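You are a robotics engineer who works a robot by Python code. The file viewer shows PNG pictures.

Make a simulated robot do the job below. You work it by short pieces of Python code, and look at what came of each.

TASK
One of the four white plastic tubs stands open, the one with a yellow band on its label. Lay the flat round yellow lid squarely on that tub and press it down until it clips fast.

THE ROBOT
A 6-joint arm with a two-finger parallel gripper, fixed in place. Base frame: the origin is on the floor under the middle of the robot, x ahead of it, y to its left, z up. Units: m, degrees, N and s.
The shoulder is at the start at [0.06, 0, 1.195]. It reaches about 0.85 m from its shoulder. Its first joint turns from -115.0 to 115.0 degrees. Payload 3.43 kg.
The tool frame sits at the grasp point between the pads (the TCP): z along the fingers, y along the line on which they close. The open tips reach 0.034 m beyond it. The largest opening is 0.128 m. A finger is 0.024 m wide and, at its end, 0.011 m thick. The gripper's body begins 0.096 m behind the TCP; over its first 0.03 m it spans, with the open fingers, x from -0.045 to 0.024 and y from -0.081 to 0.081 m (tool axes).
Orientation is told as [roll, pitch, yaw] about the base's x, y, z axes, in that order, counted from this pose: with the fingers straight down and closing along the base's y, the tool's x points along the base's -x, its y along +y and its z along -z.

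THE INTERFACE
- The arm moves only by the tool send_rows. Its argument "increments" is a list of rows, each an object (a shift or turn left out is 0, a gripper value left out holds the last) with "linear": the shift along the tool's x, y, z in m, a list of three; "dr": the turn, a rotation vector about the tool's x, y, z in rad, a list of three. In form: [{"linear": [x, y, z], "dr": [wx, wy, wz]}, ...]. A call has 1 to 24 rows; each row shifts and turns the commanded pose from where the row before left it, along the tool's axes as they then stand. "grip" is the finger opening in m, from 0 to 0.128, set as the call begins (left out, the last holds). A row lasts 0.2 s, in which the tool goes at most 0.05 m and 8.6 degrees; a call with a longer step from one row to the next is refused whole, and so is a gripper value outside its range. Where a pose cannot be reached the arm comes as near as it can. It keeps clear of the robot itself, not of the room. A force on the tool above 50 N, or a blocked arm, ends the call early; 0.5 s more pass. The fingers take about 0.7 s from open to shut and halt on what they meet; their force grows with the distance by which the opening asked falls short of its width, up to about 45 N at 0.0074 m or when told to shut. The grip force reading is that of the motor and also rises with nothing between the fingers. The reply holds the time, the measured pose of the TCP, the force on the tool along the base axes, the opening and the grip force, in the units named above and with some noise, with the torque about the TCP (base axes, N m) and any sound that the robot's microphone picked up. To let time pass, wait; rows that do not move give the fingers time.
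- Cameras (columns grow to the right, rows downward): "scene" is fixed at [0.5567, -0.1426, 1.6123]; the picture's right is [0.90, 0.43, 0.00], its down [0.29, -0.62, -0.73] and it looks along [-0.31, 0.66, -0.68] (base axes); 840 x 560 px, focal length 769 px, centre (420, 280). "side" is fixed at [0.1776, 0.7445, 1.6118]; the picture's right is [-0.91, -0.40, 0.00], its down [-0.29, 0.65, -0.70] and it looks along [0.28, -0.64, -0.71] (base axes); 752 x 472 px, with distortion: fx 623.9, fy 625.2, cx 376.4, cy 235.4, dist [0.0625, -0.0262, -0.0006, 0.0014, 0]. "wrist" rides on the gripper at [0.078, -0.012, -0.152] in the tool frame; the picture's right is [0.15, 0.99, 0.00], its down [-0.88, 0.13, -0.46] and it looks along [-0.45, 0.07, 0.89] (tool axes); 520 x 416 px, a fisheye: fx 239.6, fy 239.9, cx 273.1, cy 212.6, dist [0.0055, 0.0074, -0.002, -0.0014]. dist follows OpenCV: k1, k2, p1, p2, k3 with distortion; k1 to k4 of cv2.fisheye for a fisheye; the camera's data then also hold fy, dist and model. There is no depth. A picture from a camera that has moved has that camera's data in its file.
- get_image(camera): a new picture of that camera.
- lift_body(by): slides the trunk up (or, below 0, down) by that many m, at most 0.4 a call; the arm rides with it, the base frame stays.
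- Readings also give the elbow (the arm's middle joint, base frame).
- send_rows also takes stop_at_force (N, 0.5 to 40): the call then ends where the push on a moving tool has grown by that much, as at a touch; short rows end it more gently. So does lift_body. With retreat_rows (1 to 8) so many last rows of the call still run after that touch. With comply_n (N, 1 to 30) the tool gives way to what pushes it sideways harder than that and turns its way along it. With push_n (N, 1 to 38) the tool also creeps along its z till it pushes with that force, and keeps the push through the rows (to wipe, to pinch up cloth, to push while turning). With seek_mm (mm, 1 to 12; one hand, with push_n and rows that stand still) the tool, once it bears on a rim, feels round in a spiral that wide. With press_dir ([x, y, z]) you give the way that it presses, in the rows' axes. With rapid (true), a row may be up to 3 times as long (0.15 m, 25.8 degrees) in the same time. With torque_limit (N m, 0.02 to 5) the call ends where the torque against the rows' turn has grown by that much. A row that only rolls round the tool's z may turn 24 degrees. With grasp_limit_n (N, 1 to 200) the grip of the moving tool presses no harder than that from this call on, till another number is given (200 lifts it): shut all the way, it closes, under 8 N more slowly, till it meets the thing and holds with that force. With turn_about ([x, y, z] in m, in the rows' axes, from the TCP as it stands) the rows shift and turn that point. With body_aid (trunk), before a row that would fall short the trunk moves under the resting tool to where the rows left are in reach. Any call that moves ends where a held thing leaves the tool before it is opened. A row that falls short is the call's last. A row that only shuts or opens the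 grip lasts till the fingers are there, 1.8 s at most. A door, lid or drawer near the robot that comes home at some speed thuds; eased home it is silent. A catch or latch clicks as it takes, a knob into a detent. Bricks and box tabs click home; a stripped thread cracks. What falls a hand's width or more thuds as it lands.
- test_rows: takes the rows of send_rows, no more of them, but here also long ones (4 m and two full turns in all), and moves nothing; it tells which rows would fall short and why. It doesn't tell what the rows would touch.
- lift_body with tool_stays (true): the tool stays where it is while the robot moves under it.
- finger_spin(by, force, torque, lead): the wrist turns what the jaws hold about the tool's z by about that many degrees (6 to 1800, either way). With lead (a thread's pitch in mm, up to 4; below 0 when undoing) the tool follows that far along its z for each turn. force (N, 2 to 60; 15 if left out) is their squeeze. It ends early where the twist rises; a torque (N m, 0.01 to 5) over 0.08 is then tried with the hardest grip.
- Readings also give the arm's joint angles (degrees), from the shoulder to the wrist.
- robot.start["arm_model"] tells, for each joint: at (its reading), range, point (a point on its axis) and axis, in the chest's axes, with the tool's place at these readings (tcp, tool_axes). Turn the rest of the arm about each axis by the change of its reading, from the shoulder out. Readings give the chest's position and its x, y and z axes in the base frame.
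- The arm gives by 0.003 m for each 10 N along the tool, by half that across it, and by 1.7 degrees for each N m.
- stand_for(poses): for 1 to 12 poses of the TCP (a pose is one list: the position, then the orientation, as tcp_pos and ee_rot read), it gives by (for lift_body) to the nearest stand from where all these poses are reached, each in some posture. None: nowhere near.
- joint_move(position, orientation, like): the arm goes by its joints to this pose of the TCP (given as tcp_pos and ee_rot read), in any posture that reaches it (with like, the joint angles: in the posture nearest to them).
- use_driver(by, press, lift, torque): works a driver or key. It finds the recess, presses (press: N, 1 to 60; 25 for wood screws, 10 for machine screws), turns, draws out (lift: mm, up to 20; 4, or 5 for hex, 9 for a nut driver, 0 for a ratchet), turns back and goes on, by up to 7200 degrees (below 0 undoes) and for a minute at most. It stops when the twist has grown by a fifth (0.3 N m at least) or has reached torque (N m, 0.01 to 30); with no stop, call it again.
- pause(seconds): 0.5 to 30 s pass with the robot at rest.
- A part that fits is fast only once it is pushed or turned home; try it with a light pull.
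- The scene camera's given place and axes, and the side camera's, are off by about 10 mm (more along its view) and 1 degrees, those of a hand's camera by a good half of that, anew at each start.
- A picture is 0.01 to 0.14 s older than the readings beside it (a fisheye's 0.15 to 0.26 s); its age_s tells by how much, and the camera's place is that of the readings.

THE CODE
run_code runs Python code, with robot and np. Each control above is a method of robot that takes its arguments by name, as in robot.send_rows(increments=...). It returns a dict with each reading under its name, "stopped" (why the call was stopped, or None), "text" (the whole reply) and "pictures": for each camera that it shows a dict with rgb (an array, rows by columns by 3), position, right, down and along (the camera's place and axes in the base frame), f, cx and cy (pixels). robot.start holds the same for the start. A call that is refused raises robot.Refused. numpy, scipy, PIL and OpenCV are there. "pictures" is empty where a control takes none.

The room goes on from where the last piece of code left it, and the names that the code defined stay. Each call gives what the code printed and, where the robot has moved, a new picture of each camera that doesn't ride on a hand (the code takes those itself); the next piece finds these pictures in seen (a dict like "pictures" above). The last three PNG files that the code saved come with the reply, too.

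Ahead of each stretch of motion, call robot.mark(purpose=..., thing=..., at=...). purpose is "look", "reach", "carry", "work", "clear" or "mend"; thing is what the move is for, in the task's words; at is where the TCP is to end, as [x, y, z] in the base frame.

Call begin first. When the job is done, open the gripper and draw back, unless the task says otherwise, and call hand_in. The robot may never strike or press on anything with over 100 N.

Request:
begin()

```text
The code runs in /workdir/runs/start0.
clock: 0.0
tcp_pos: [0.2886, 0.2388, 1.2608]
ee_rot: [0.0, 0.0, 0.0]
contact_force: [0.2, 1.1, -0.4]
wrist_torque: [-0.01, 0.01, 0.01]
opening: 0.1278
grasp_force: 0.1
joint angles: [-46.2, -1.7, 0.0, 94.7, 0.0, 87.0, 46.2]
elbow: [0.0787, 0.0212, 1.493]
trunk travel left (down, up): [-0.875, 0.115]
chest position: [0.001, -0.0001, 1.1952]
chest axes: [[1.0, 0.0, 0.0], [0.0, 1.0, 0.0], [0.0, 0.0, 1.0]]
at 0 s; pictures: scene, side
```

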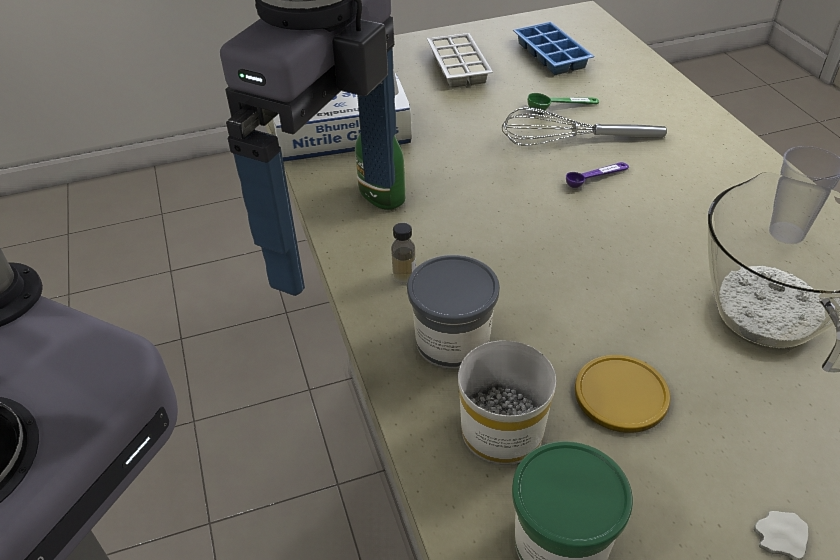

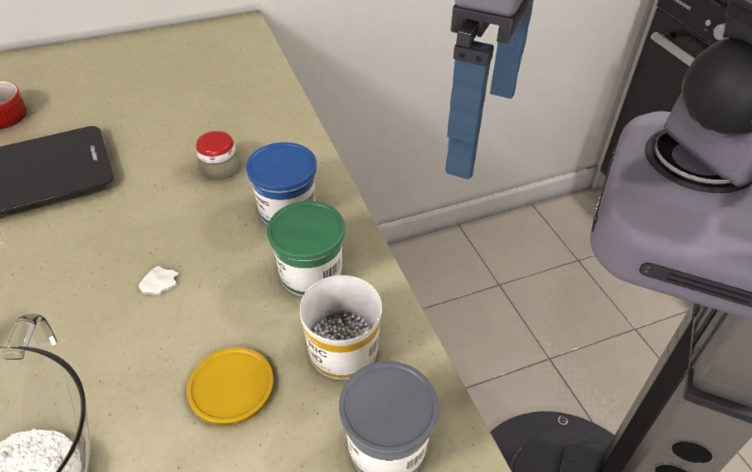

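```python
import cv2, json
from PIL import Image
print(robot.start.keys())
for k,v in robot.start.items():
    if k!='pictures': print(k, v)
for k,p in robot.start['pictures'].items():
    print(k, {a:b for a,b in p.items() if a!='rgb'})
P0=robot.start['pictures']
w=robot.get_image(camera='wrist')
print(w.keys())
W0=w['pictures']['wrist']
print({a:b for a,b in W0.items() if a!='rgb'})
def crop(p,x0,y0,x1,y1,s,name):
    im=p['rgb'] if isinstance(p,dict) else p
    c=cv2.resize(im[y0:y1,x0:x1],None,fx=s,fy=s,interpolation=cv2.INTER_CUBIC)
    Image.fromarray(c).save(name)
crop(P0['scene'],430,310,700,490,4,'a.png')
crop(P0['side'],170,260,400,440,5,'b.png')
crop(W0,0,0,520,416,2,'c.png')
```

```text
dict_keys(['stopped', 'text', 'clock', 'tcp_pos', 'ee_rot', 'contact_force', 'wrist_torque', 'opening', 'grasp_force', 'joint angles', 'elbow', 'trunk travel left (down, up)', 'chest position', 'chest axes', 'pictures', 'arm_model'])
stopped None
text clock: 0.0
tcp_pos: [0.2886, 0.2388, 1.2608]
ee_rot: [0.0, 0.0, 0.0]
contact_force: [0.2, 1.1, -0.4]
wrist_torque: [-0.01, 0.01, 0.01]
opening: 0.1278
grasp_force: 0.1
joint angles: [-46.2, -1.7, 0.0, 94.7, 0.0, 87.0, 46.2]
elbow: [0.0787, 0.0212, 1.493]
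trunk travel left (down, up): [-0.875, 0.115]
chest position: [0.001, -0.0001, 1.1952]
chest axes: [[1.0, 0.0, 0.0], [0.0, 1.0, 0.0], [0.0, 0.0, 1.0]]
clock 0.0
tcp_pos [0.2886, 0.2388, 1.2608]
ee_rot [0.0, 0.0, 0.0]
contact_force [0.2, 1.1, -0.4]
wrist_torque [-0.01, 0.01, 0.01]
opening 0.1278
grasp_force 0.1
joint angles [-46.2, -1.7, 0.0, 94.7, 0.0, 87.0, 46.2]
elbow [0.0787, 0.0212, 1.493]
trunk travel left (down, up) [-0.875, 0.115]
chest position [0.001, -0.0001, 1.1952]
chest axes [[1.0, 0.0, 0.0], [0.0, 1.0, 0.0], [0.0, 0.0, 1.0]]
arm_model {'at': [-46.23, -1.69, 0.0, 94.73, 0.0, 86.96, 46.23], 'range': [[-112.0, 112.0], [-18.0, 155.0], [0.0, 0.0], [2.0, 147.0], [-164.0, 164.0], [-115.0, 115.0], [-172.0, 172.0]], 'point': [[0.06, 0.0, -0.1], [0.06, 0.0, 0.0], [0.0582, -0.0019, 0.0891], [0.0781, 0.0189, 0.2979], [0.1464, 0.0902, 0.3277], [0.2887, 0.2388, 0.3168], [0.2887, 0.2388, 0.2468]], 'axis': [[0.0, 0.0, -1.0], [-0.7222, 0.6917, 0.0], [0.0, 0.0, 0.0], [-0.7222, 0.6917, 0.0], [0.6907, 0.7212, -0.0531], [-0.7222, 0.6917, -0.0001], [0.0, -0.0001, -1.0]], 'slides': [False, False, False, False, False, False, False], 'tcp': [0.2887, 0.2388, 0.0658], 'tool_axes': [[-1.0, -0.0001, 0.0], [-0.0001, 1.0, -0.0001], [0.0, -0.0001, -1.0]]}
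scene {'position': array([ 0.5567, -0.1426,  1.6123]), 'right': array([0.9032, 0.4291, 0.    ]), 'down': array([ 0.2926, -0.6159, -0.7315]), 'along': array([-0.3139,  0.6607, -0.6819]), 'f': 769.3, 'cx': 420.0, 'cy': 280.0, 'age_s': 0.102}
wrist {'position': array([0.2111, 0.2276, 1.4125]), 'right': array([-0.1462,  0.9892,  0.0025]), 'down': array([0.8807, 0.1291, 0.4557]), 'along': array([ 0.4505,  0.0688, -0.8901]), 'f': 239.6, 'cx': 273.1, 'cy': 212.6, 'fy': 239.9, 'dist': array([ 0.0055,  0.0074, -0.002 , -0.0014]), 'model': 'fisheye', 'age_s': 0.21}
side {'position': array([0.1776, 0.7445, 1.6118]), 'right': array([-0.9146, -0.4044,  0.    ]), 'down': array([-0.2891,  0.6538, -0.6992]), 'along': array([ 0.2828, -0.6395, -0.7149]), 'f': 623.9, 'cx': 376.4, 'cy': 235.4, 'fy': 625.2, 'dist': array([ 0.0625, -0.0262, -0.0006,  0.0014,  0.    ]), 'model': 'radial', 'age_s': 0.059}
dict_keys(['stopped', 'text', 'taken', 'pictures'])
{'position': array([0.2111, 0.2276, 1.4125]), 'right': array([-0.1462,  0.9892,  0.0025]), 'down': array([0.8807, 0.1291, 0.4557]), 'along': array([ 0.4505,  0.0688, -0.8901]), 'f': 239.6, 'cx': 273.1, 'cy': 212.6, 'fy': 239.9, 'dist': array([ 0.0055,  0.0074, -0.002 , -0.0014]), 'model': 'fisheye', 'age_s': 0.21}
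at 0 s; pictures: a.png, b.png, c.png
```

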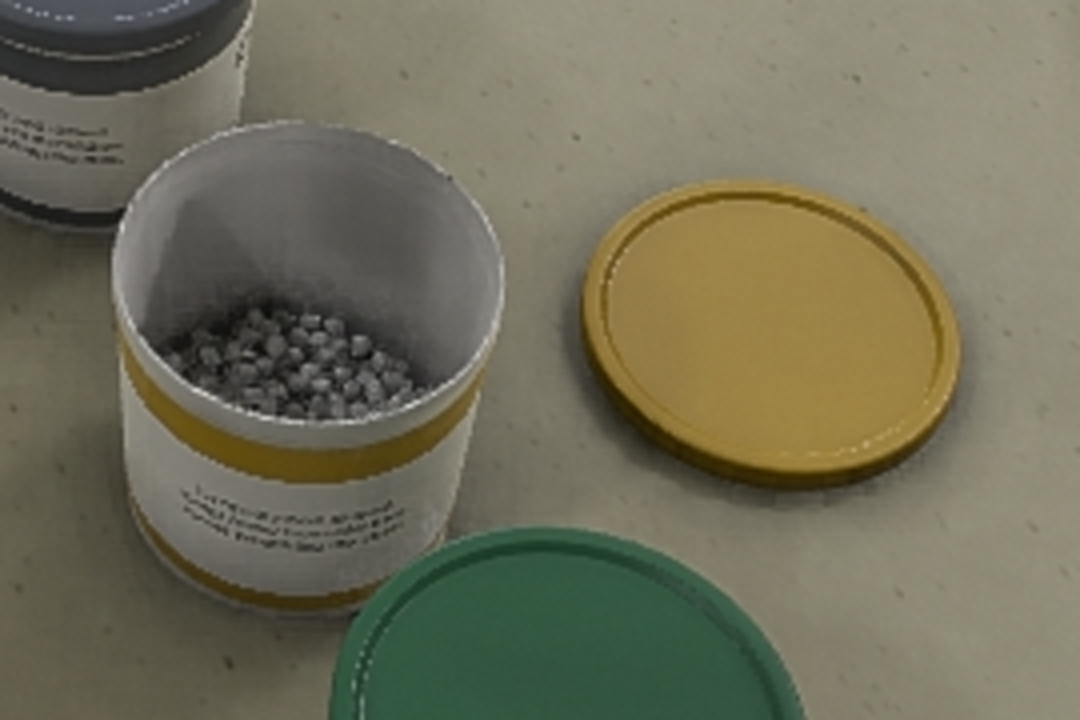

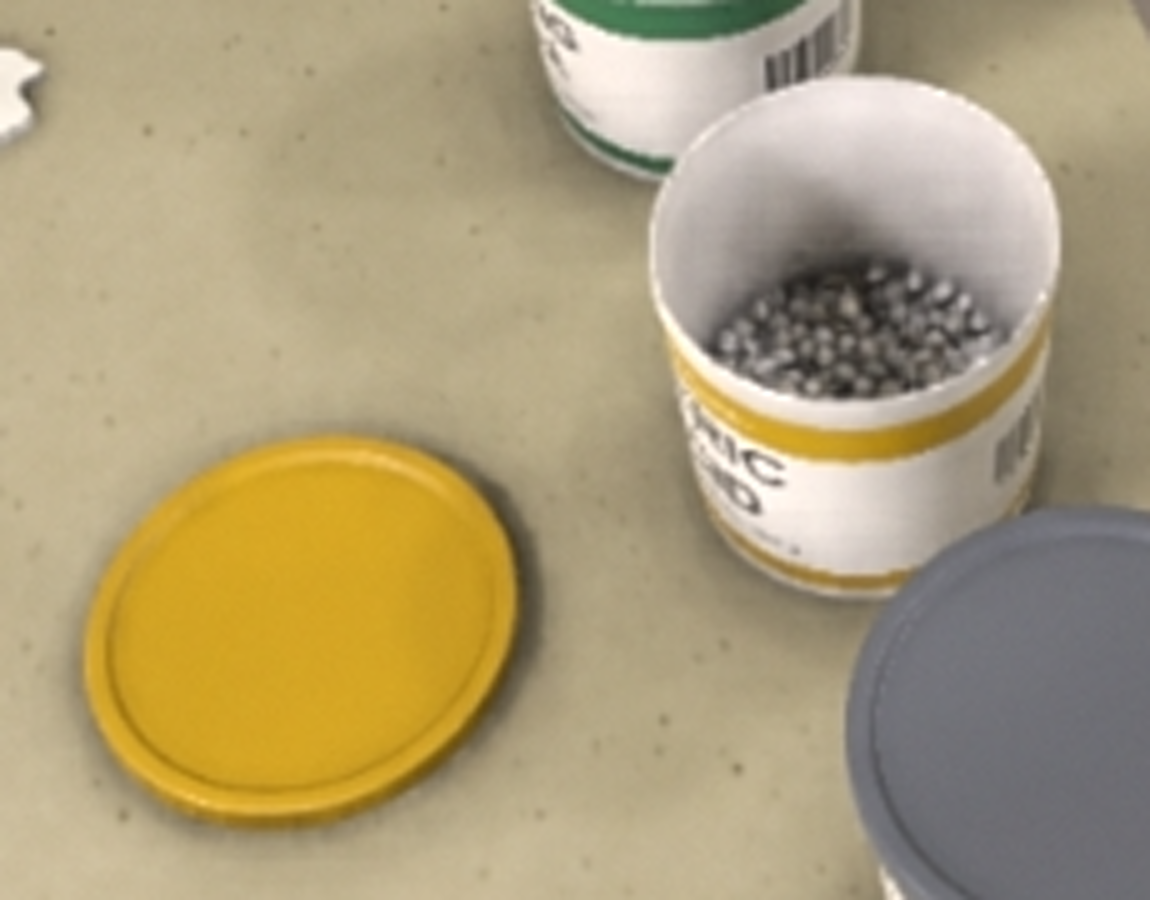

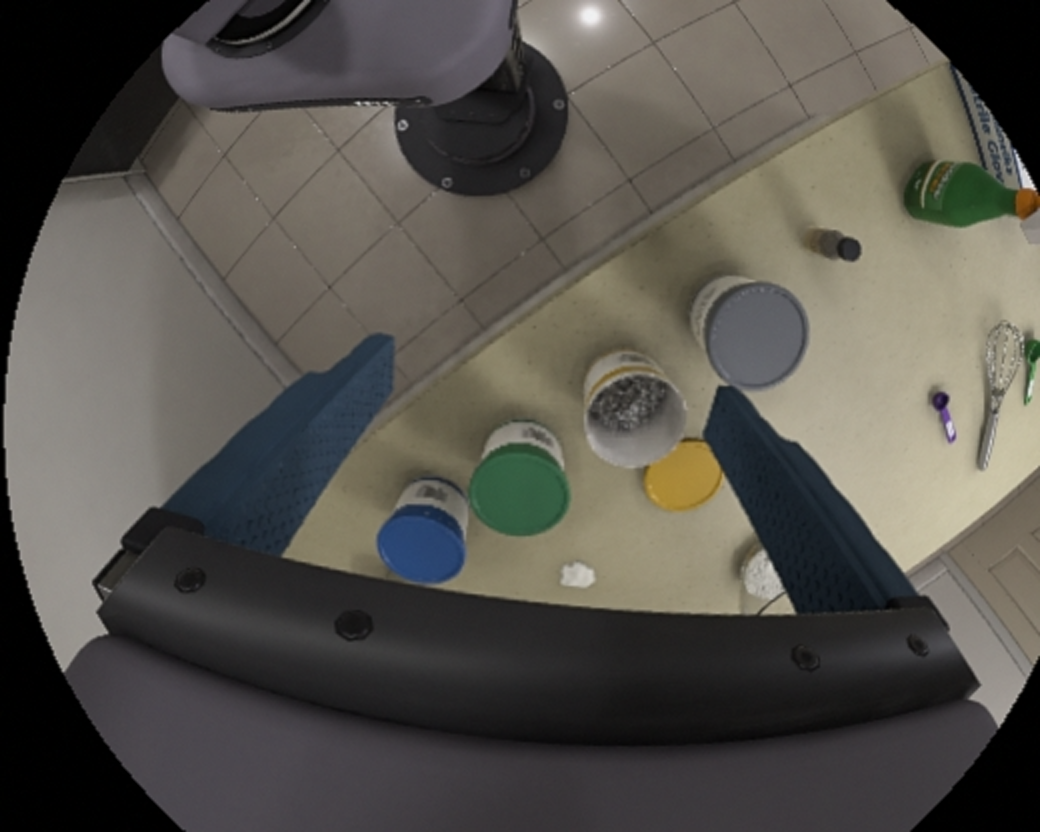

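```python
from scipy.spatial.transform import Rotation as Rot
from scipy.optimize import least_squares
def camR(p): 
    R=np.array([p['right'],p['down'],p['along']],float)
    U,S,Vt=np.linalg.svd(R); return U@Vt
def proj(p,X,d=None):
    X=np.atleast_2d(X).astype(float); R=camR(p); c=np.array(p['position'],float)
    if d is not None:
        R=Rot.from_rotvec(d[3:6]).as_matrix()@R; c=c+d[:3]
    Y=(X-c)@R.T
    fx=p['f']; fy=p.get('fy',fx); m=p.get('model')
    if m=='fisheye':
        r=np.hypot(Y[:,0],Y[:,1]); th=np.arctan2(r,Y[:,2]); k=p['dist']
        td=th*(1+k[0]*th**2+k[1]*th**4+k[2]*th**6+k[3]*th**8)
        x=Y[:,0]/r*td; y=Y[:,1]/r*td
    else:
        x=Y[:,0]/Y[:,2]; y=Y[:,1]/Y[:,2]
        if m=='radial':
            k1,k2,p1,p2,k3=p['dist']; r2=x*x+y*y; g=1+k1*r2+k2*r2**2+k3*r2**3
            x,y=x*g+2*p1*x*y+p2*(r2+2*x*x), y*g+p1*(r2+2*y*y)+2*p2*x*y
    return np.c_[fx*x+p['cx'],fy*y+p['cy']]
def ray(p,uv,d=None):
    uv=np.atleast_2d(uv).astype(float); R=camR(p); c=np.array(p['position'],float)
    if d is not None:
        R=Rot.from_rotvec(d[3:6]).as_matrix()@R; c=c+d[:3]
    fx=p['f']; fy=p.get('fy',fx); m=p.get('model')
    x=(uv[:,0]-p['cx'])/fx; y=(uv[:,1]-p['cy'])/fy
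    if m=='fisheye':
        td=np.hypot(x,y); th=td.copy(); k=p['dist']
        for i in range(30): th=td/(1+k[0]*th**2+k[1]*th**4+k[2]*th**6+k[3]*th**8)
        v=np.c_[x/td*np.sin(th),y/td*np.sin(th),np.cos(th)]
    else:
        if m=='radial':
            k1,k2,p1,p2,k3=p['dist']; x0,y0=x.copy(),y.copy()
            for i in range(30):
                r2=x*x+y*y; g=1+k1*r2+k2*r2**2+k3*r2**3
                x,y=(x0-2*p1*x*y-p2*(r2+2*x*x))/g,(y0-p1*(r2+2*y*y)-2*p2*x*y)/g
        v=np.c_[x,y,np.ones_like(x)]; v/=np.linalg.norm(v,axis=1)[:,None]
    return c,v@R
def tri(obs):
    A=np.zeros((3,3)); b=np.zeros(3); L=[]
    for p,uv in obs:
        c,v=ray(p,uv); v=v[0]; M=np.eye(3)-np.outer(v,v); A+=M; b+=M@c; L.append((M,c))
    X=np.linalg.solve(A,b); return X,[round(float(np.linalg.norm(M@(X-c))),4) for M,c in L]
def onz(p,uv,z,d=None):
    c,v=ray(p,uv,d); return c+v*((z-c[2])/v[:,2])[:,None]
def avg(cam,n=8):
    ps=[robot.get_image(camera=cam)['pictures'][cam] for i in range(n)]
    q=dict(ps[-1]); q['f32']=np.mean([p['rgb'].astype(np.float32) for p in ps],0); q['rgb']=np.clip(q['f32']+.5,0,255).astype(np.uint8)
    for k in ['position','right','down','along']: q[k]=np.mean([p[k] for p in ps],0)
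    return q
S0=avg('scene'); D0=avg('side'); W0=avg('wrist')
pts={'lid':[(622.5,391),(230,385),(342,237)],'tub':[(507,377.5),(341,307),(317.5,209)],'green':[(572,491),(306,229),(260,246)],'grey':[(453,286),(388,405),(378,167)],'cap':[(402,228),None,(425,124)],'blue':[None,(281,166),(211,274)]}
for k,v in pts.items():
    o=[(c,u) for c,u in zip([S0,D0,W0],v) if u]
    print(k,tri(o), tri(o[:2]))
crop(S0,0,0,840,560,2,'a.png');crop(D0,0,0,752,472,2,'b.png');crop(W0,170,120,430,310,5,'c.png')
```

```text
lid (array([0.51415725, 0.44730321, 0.92364986]), [0.0147, 0.0073, 0.0111]) (array([0.51863934, 0.44532464, 0.92951515]), [0.0098, 0.0098])
tub (array([0.40787245, 0.34194193, 1.00921909]), [0.0144, 0.0073, 0.0114]) (array([0.41332996, 0.34030969, 1.01441565]), [0.0095, 0.0095])
green (array([0.507947  , 0.24327047, 1.01069118]), [0.0128, 0.0071, 0.0113]) (array([0.51227646, 0.24198467, 1.01757688]), [0.0081, 0.0081])
grey (array([0.30464266, 0.43872358, 1.01191938]), [0.0156, 0.0063, 0.0118]) (array([0.31074195, 0.43832292, 1.01611626]), [0.0101, 0.0101])
cap (array([0.19136728, 0.55427107, 0.96552332]), [0.0091, 0.0091]) (array([0.19136728, 0.55427107, 0.96552332]), [0.0091, 0.0091])
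blue (array([0.59668837, 0.13980854, 1.01325194]), [0.0064, 0.0064]) (array([0.59668837, 0.13980854, 1.01325194]), [0.0064, 0.0064])
at 0 s; pictures: a.png, b.png, c.png
```

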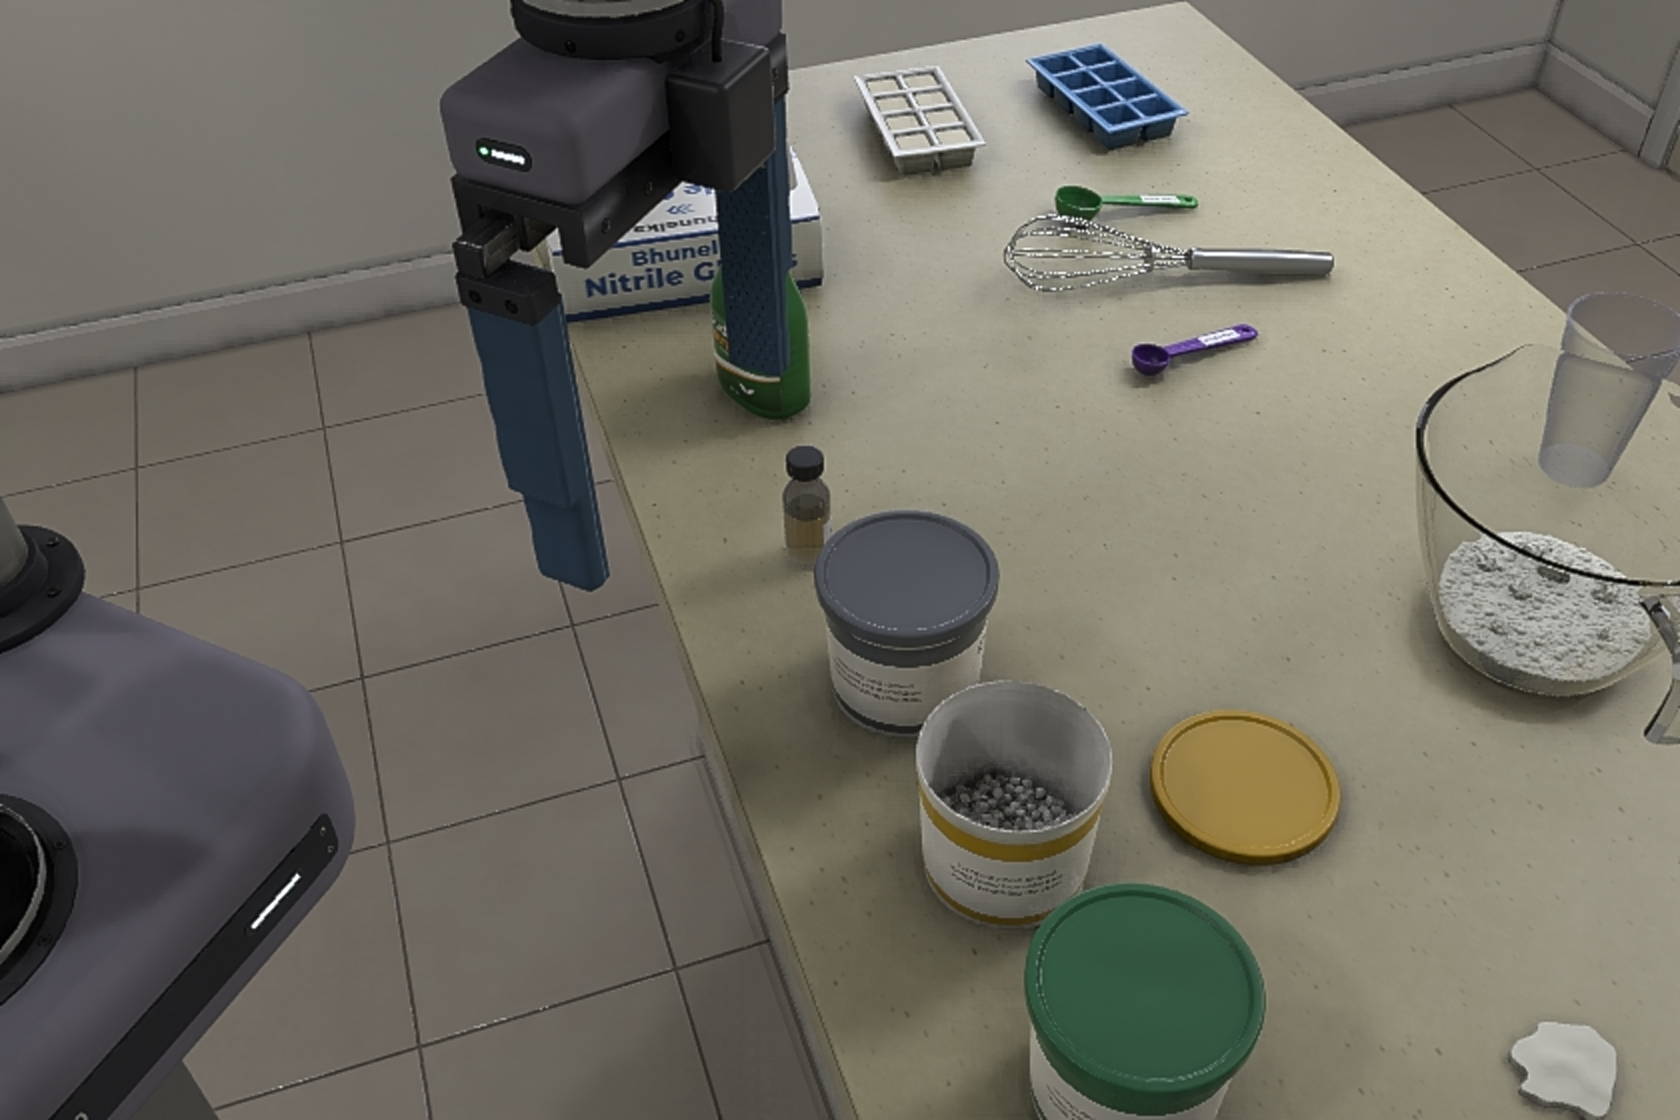

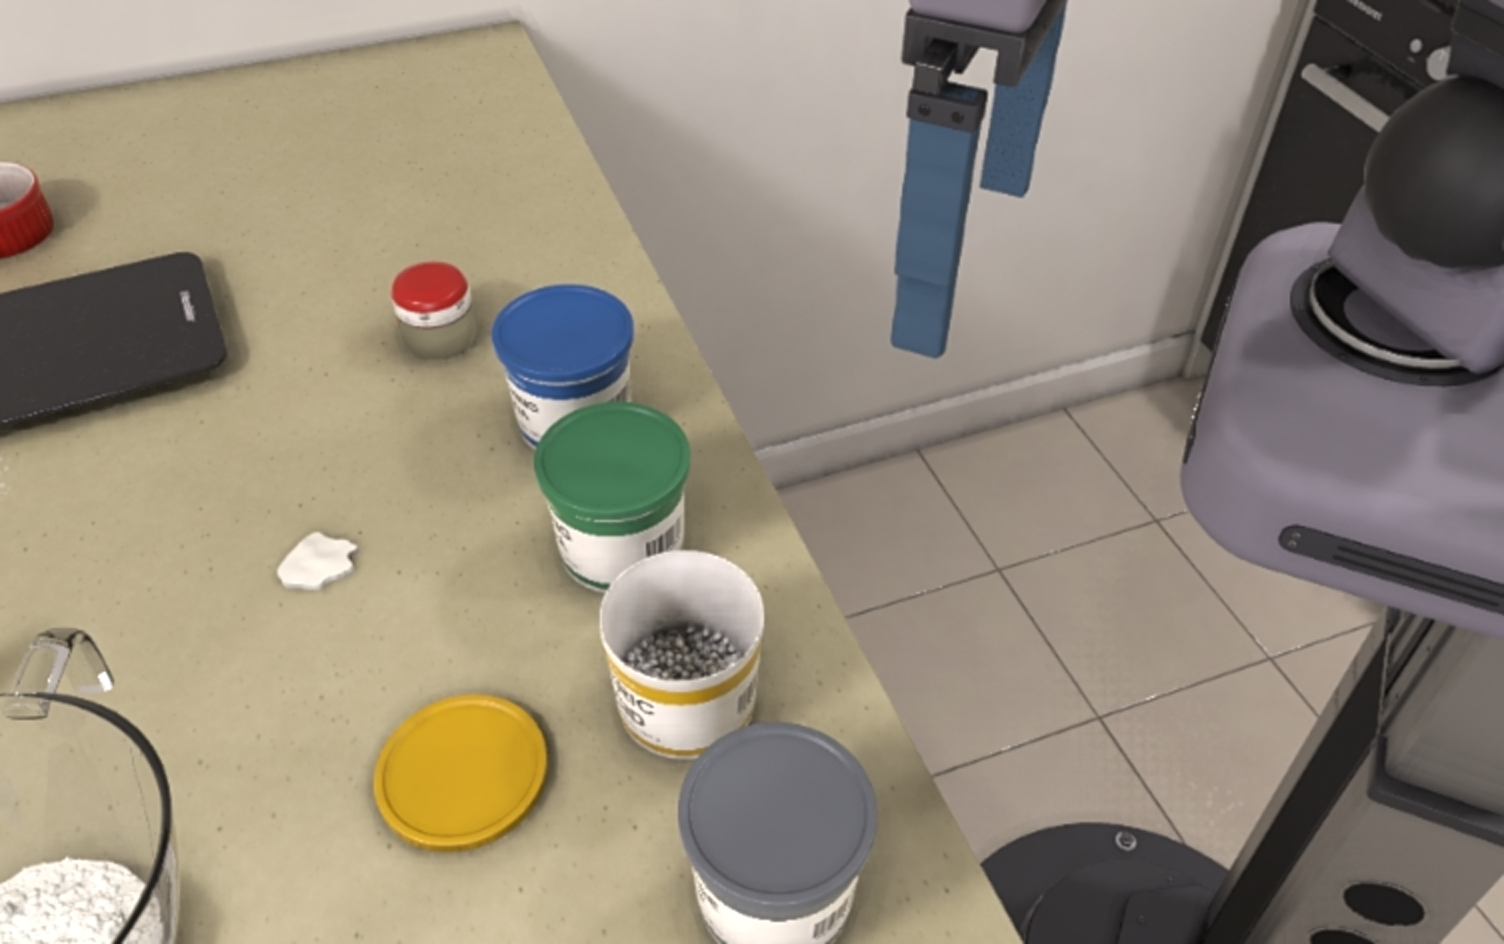

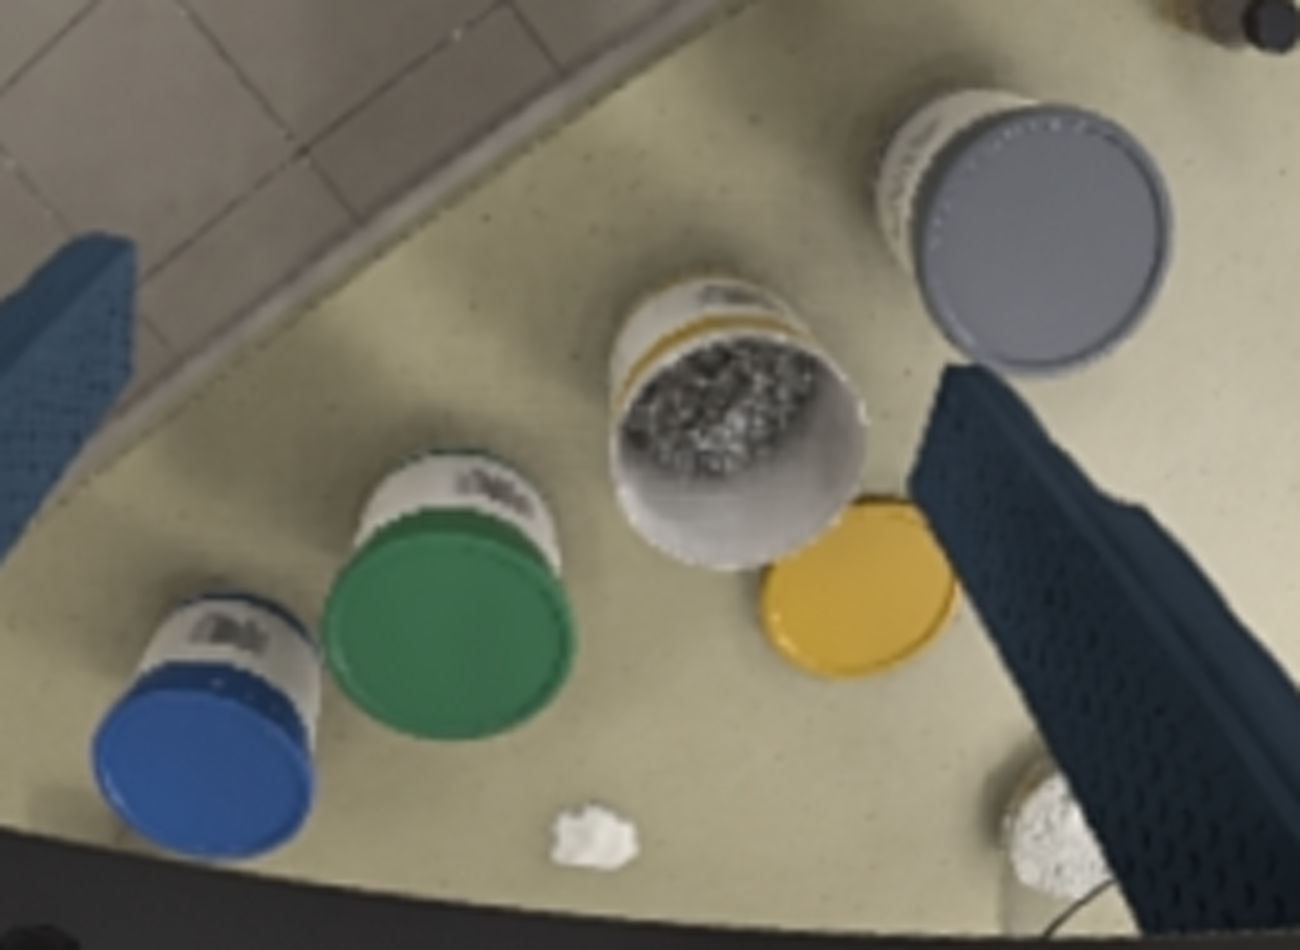

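```python
def zoom(p,x0,y0,x1,y1,s,pts=None,gamma=1.0,grid=10,curves=None):
    im=p['rgb'][y0:y1,x0:x1]
    c=cv2.resize(im,None,fx=s,fy=s,interpolation=cv2.INTER_CUBIC)
    if gamma!=1: c=(255*(c/255.)**gamma).astype(np.uint8)
    c=np.ascontiguousarray(c)
    T=lambda u,v:(int(round((u-x0+.5)*s-.5)),int(round((v-y0+.5)*s-.5)))
    if grid:
        for x in range(-(-x0//grid)*grid,x1,grid):
            a=T(x,y0)[0]; cv2.line(c,(a,0),(a,8),(255,0,0),1); cv2.putText(c,str(x),(a-12,20),0,.4,(255,0,0),1)
        for y in range(-(-y0//grid)*grid,y1,grid):
            a=T(x0,y)[1]; cv2.line(c,(0,a),(8,a),(255,0,0),1); cv2.putText(c,str(y),(10,a+4),0,.4,(255,0,0),1)
    if pts is not None:
        for u,v in pts: cv2.circle(c,T(u,v),2,(255,0,255),-1)
    if curves is not None:
        for cu in curves:
            for u,v in cu:
                a,b=T(u,v)
                if 0<=a<c.shape[1] and 0<=b<c.shape[0]: cv2.circle(c,(a,b),1,(255,0,0),-1)
    return c
def sv(name,*ims):
    h=max(i.shape[0] for i in ims)
    Image.fromarray(np.hstack([np.pad(i,((0,h-i.shape[0]),(0,6),(0,0))) for i in ims])).save(name)
tcp0=np.array([0.2886,0.2388,1.2608])
tips=np.array([tcp0+[sx*.012,sy*y,-.034] for sy in(-1,1) for y in (.064,.075) for sx in (-1,1)])
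for c in (S0,D0,W0): print(proj(c,tips).round(1))
sv('a.png',zoom(S0,250,240,320,310,10,proj(S0,tips),.7),zoom(S0,345,140,415,210,10,proj(S0,tips),.7))
sv('b.png',zoom(D0,425,125,495,195,10,proj(D0,tips),.7),zoom(D0,470,45,540,115,10,proj(D0,tips),.7))
sv('c.png',zoom(W0,150,150,220,220,10,proj(W0,tips),.7),zoom(W0,335,170,405,240,10,proj(W0,tips),.7))
```

```text
[[259.7 286.2]
 [287.7 296.1]
 [251.  295.7]
 [279.3 305.8]
 [346.2 191.4]
 [371.5 198.8]
 [352.6 184.4]
 [377.7 191.7]]
[[507.9 111.1]
 [486.1 106. ]
 [510.8 105.7]
 [489.1 100.6]
 [470.5 183.8]
 [446.2 177.1]
 [466.8 191. ]
 [442.3 184.1]]
[[198.3 172. ]
 [197.7 198.1]
 [186.  170.7]
 [185.9 196.6]
 [347.6 192.6]
 [340.5 216.9]
 [358.9 194.5]
 [351.5 218.4]]
at 0 s; pictures: a.png, b.png, c.png
```

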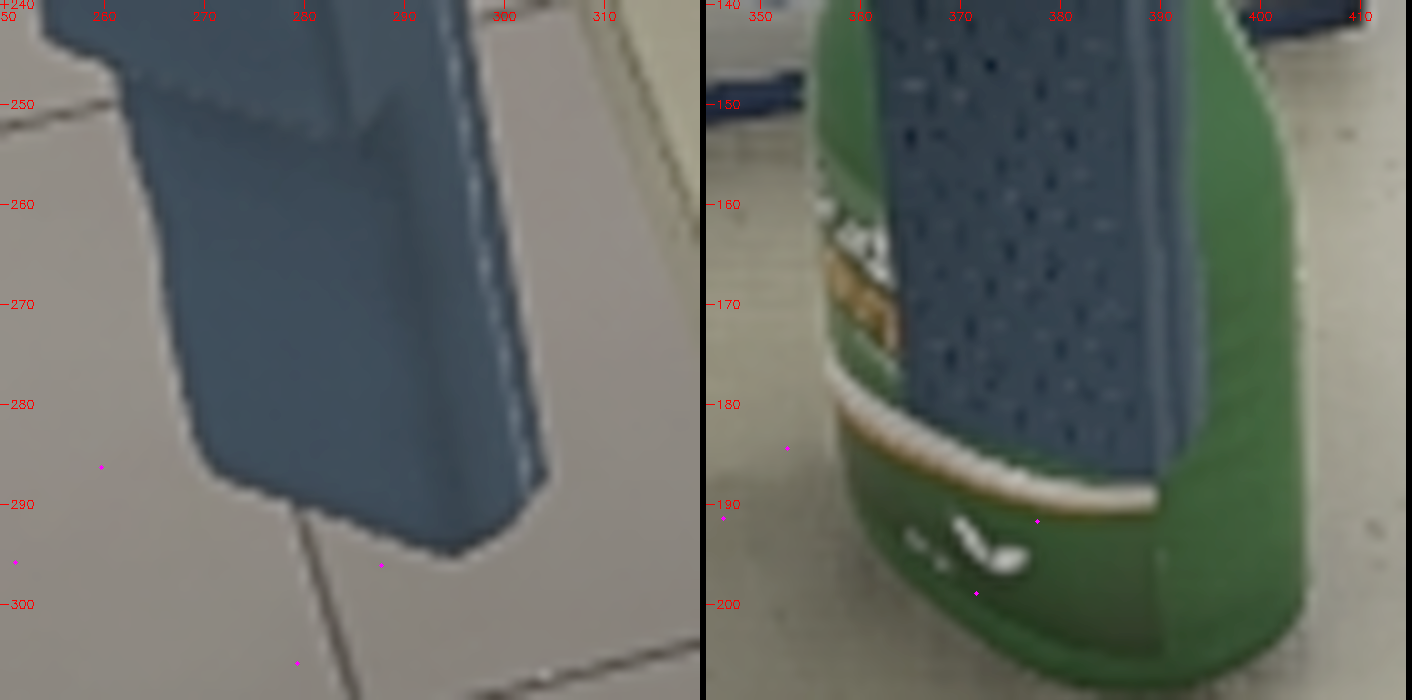

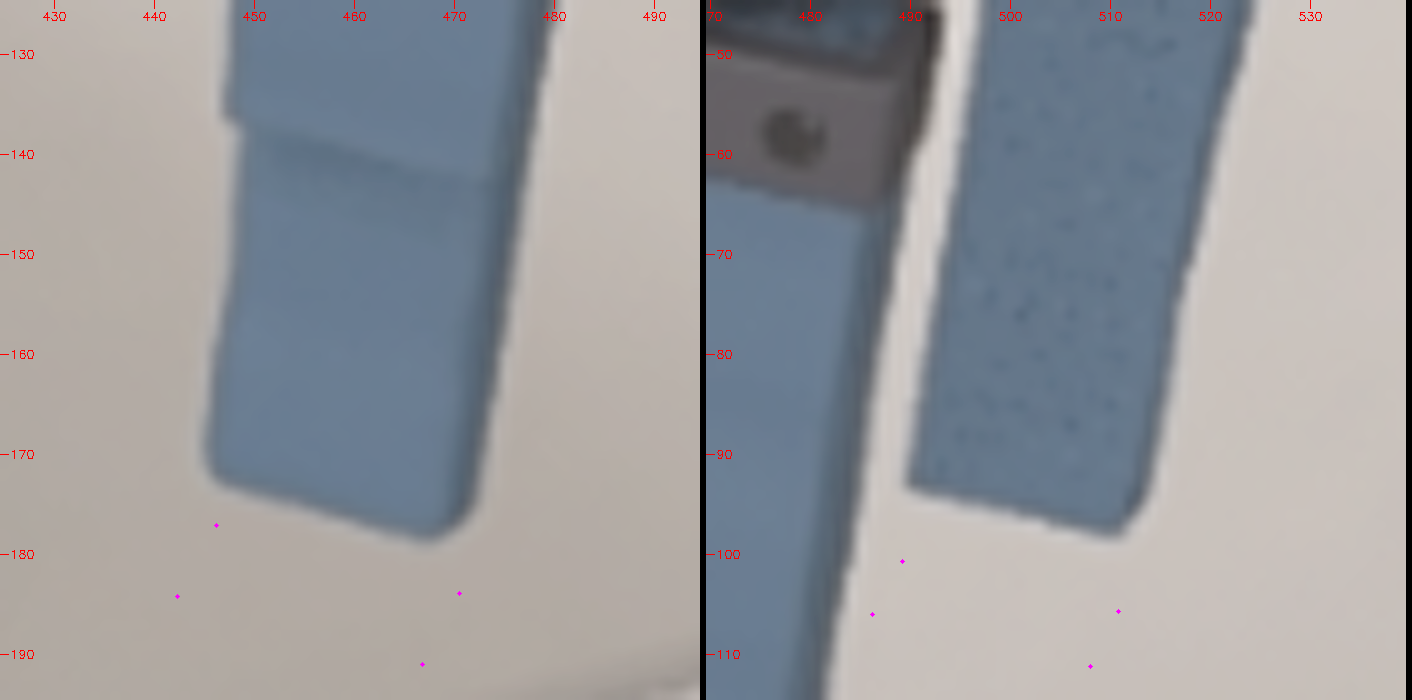

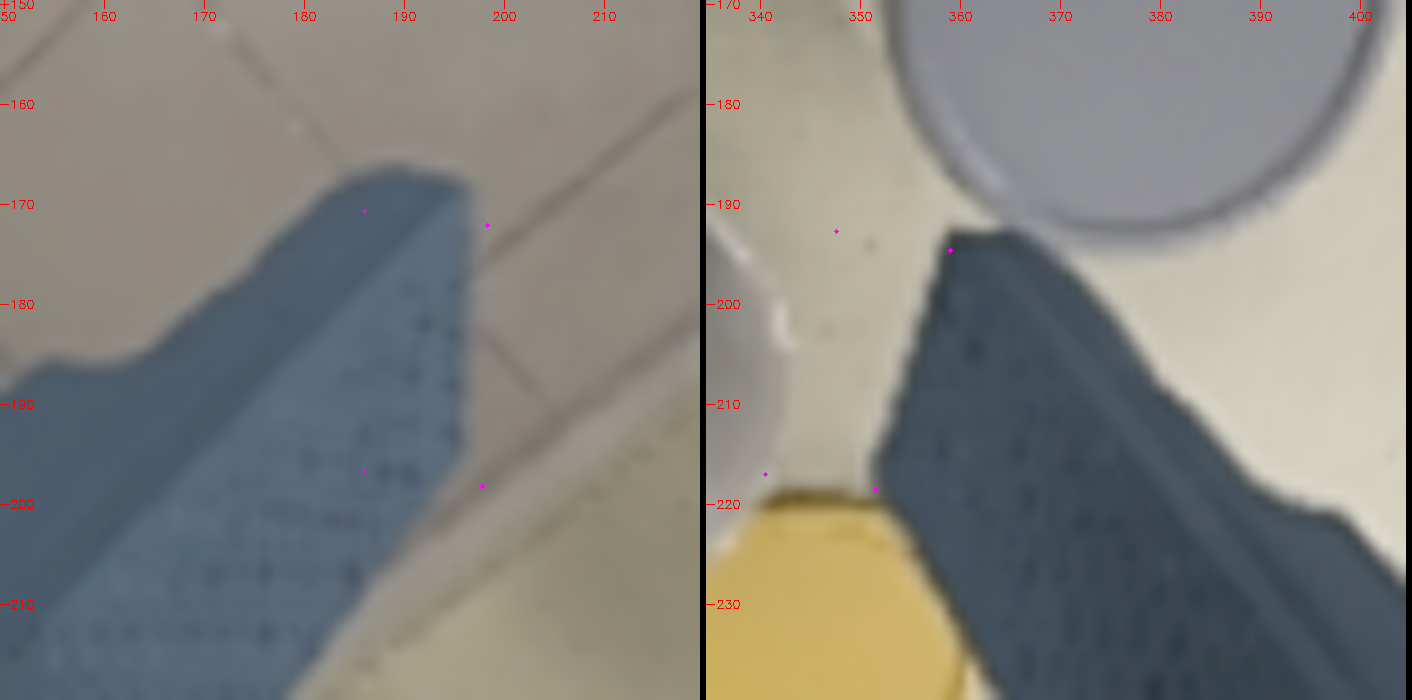

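```python
from scipy.ndimage import map_coordinates, gaussian_filter1d
def circ(c,r,z,n=180):
    a=np.linspace(0,2*np.pi,n,endpoint=False); return np.c_[c[0]+r*np.cos(a),c[1]+r*np.sin(a),np.full(n,z)]
# rough bundle on centres + finger corners
cams={'S':S0,'D':D0,'W':W0}
fo=[('S',(.012,-.064),(304.6,287.5)),('S',(-.012,.064),(365,181.3)),('S',(.012,.064),(390,188.3)),
    ('D',(.012,-.064),(489.5,93.3)),('D',(-.012,-.064),(511.3,98.5)),
    ('W',(-.012,-.064),(196.7,168)),('W',(.012,-.064),(196,195)),('W',(-.012,.064),(359,192.7)),('W',(.012,.064),(350.8,217))]
pp=dict(pts); pp['blob']=[(782.5,534),(158.3,280.5),(288.5,287)]
names=list(pp)
def res(x):
    d={k:x[6*i:6*i+6] for i,k in enumerate('SDW')}; r=[]
    for k,s in zip('SDW',(1,1,.6)):
        R=camR(cams[k]); r+=list(R@d[k][:3]/(np.array([.007,.007,.014])*s))+list(d[k][3:]/(np.radians(.8)*s))
    dy,dz=x[18:20]; r+=[dy/.003,dz/.002]
    for k,(a,b),uv in fo: r+=list((proj(cams[k],tcp0+[a,b+np.sign(b)*dy,-.034+dz],d[k])[0]-uv)/.7)
    X=x[20:].reshape(-1,3)
    for n,Xi in zip(names,X):
        for k,uv in zip('SDW',pp[n]):
            if uv: r+=list((proj(cams[k],Xi,d[k])[0]-uv)/1.2)
    g=lambda n:X[names.index(n)]
    r+=[(g('green')[2]-g('grey')[2])/.001,(g('green')[2]-g('blue')[2])/.001]
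    return np.array(r)
x0=np.r_[np.zeros(20),np.concatenate([tri([(c,u) for c,u in zip([S0,D0,W0],pp[n]) if u])[0] for n in names])]
so=least_squares(res,x0,x_scale=.01); x=so.x
np.set_printoptions(precision=4,suppress=True,linewidth=150)
print(so.cost,x[:18].reshape(3,6),x[18:20]); 
for n,Xi in zip(names,x[20:].reshape(-1,3)): print(n,Xi)
dC={k:x[6*i:6*i+6] for i,k in enumerate('SDW')}; OB=dict(zip(names,x[20:].reshape(-1,3)))
print(res(x).round(1))
def cur(k):
    return [proj(cams[k],circ(OB[n],r,OB[n][2]),dC[k]) for n,r in [('lid',.053),('tub',.049),('green',.053),('grey',.053),('blue',.053)]]
sv('a.png',zoom(S0,390,240,690,560,4,curves=cur('S'),grid=20));sv('b.png',zoom(D0,170,130,450,472,4,curves=cur('D'),grid=20));sv('c.png',zoom(W0,170,120,430,310,5,curves=cur('W'),grid=20))
```

```text
7.278337742285469 [[ 0.0029 -0.0071  0.004   0.0087  0.0209 -0.0018]
 [-0.0003  0.0044 -0.0012  0.0117  0.0015  0.0016]
 [ 0.0045 -0.0039 -0.0083  0.0073 -0.0017  0.0075]] [0.0026 0.0007]
lid [0.5135 0.4486 0.9074]
tub [0.4069 0.3406 0.995 ]
green [0.509  0.2418 0.9967]
grey [0.3015 0.4384 0.9968]
cap [0.1937 0.519  0.9865]
blue [0.6072 0.1387 0.9967]
blob [0.7042 0.3445 0.9049]
[-0.1  0.3 -0.6  0.6  1.5 -0.1 -0.2  0.5 -0.1  0.8  0.1  0.1 -1.1 -0.1  1.1  0.9 -0.2  0.9  0.9  0.4  0.2  0.3  0.1 -0.4 -0.  -0.2 -0.   0.1  0.
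 -0.1  0.1 -0.1 -0.   0.7 -0.3 -1.  -0.1  0.1 -0.1  0.1 -0.1 -0.1  0.1 -0.1 -0.5  0.1 -0.2  0.1 -0.   0.6 -0.3  0.1 -0.2  0.2 -0.   0.6 -0.2  0.5
  0.2  0.   0.7  0.7  0.1 -0.  -0.1 -0.1  0.1 -0.1  0.1  0.1  0.3 -0.2  0.2 -0.  -0.2 -0.7 -0.   0.1]
at 0 s; pictures: a.png, b.png, c.png
```

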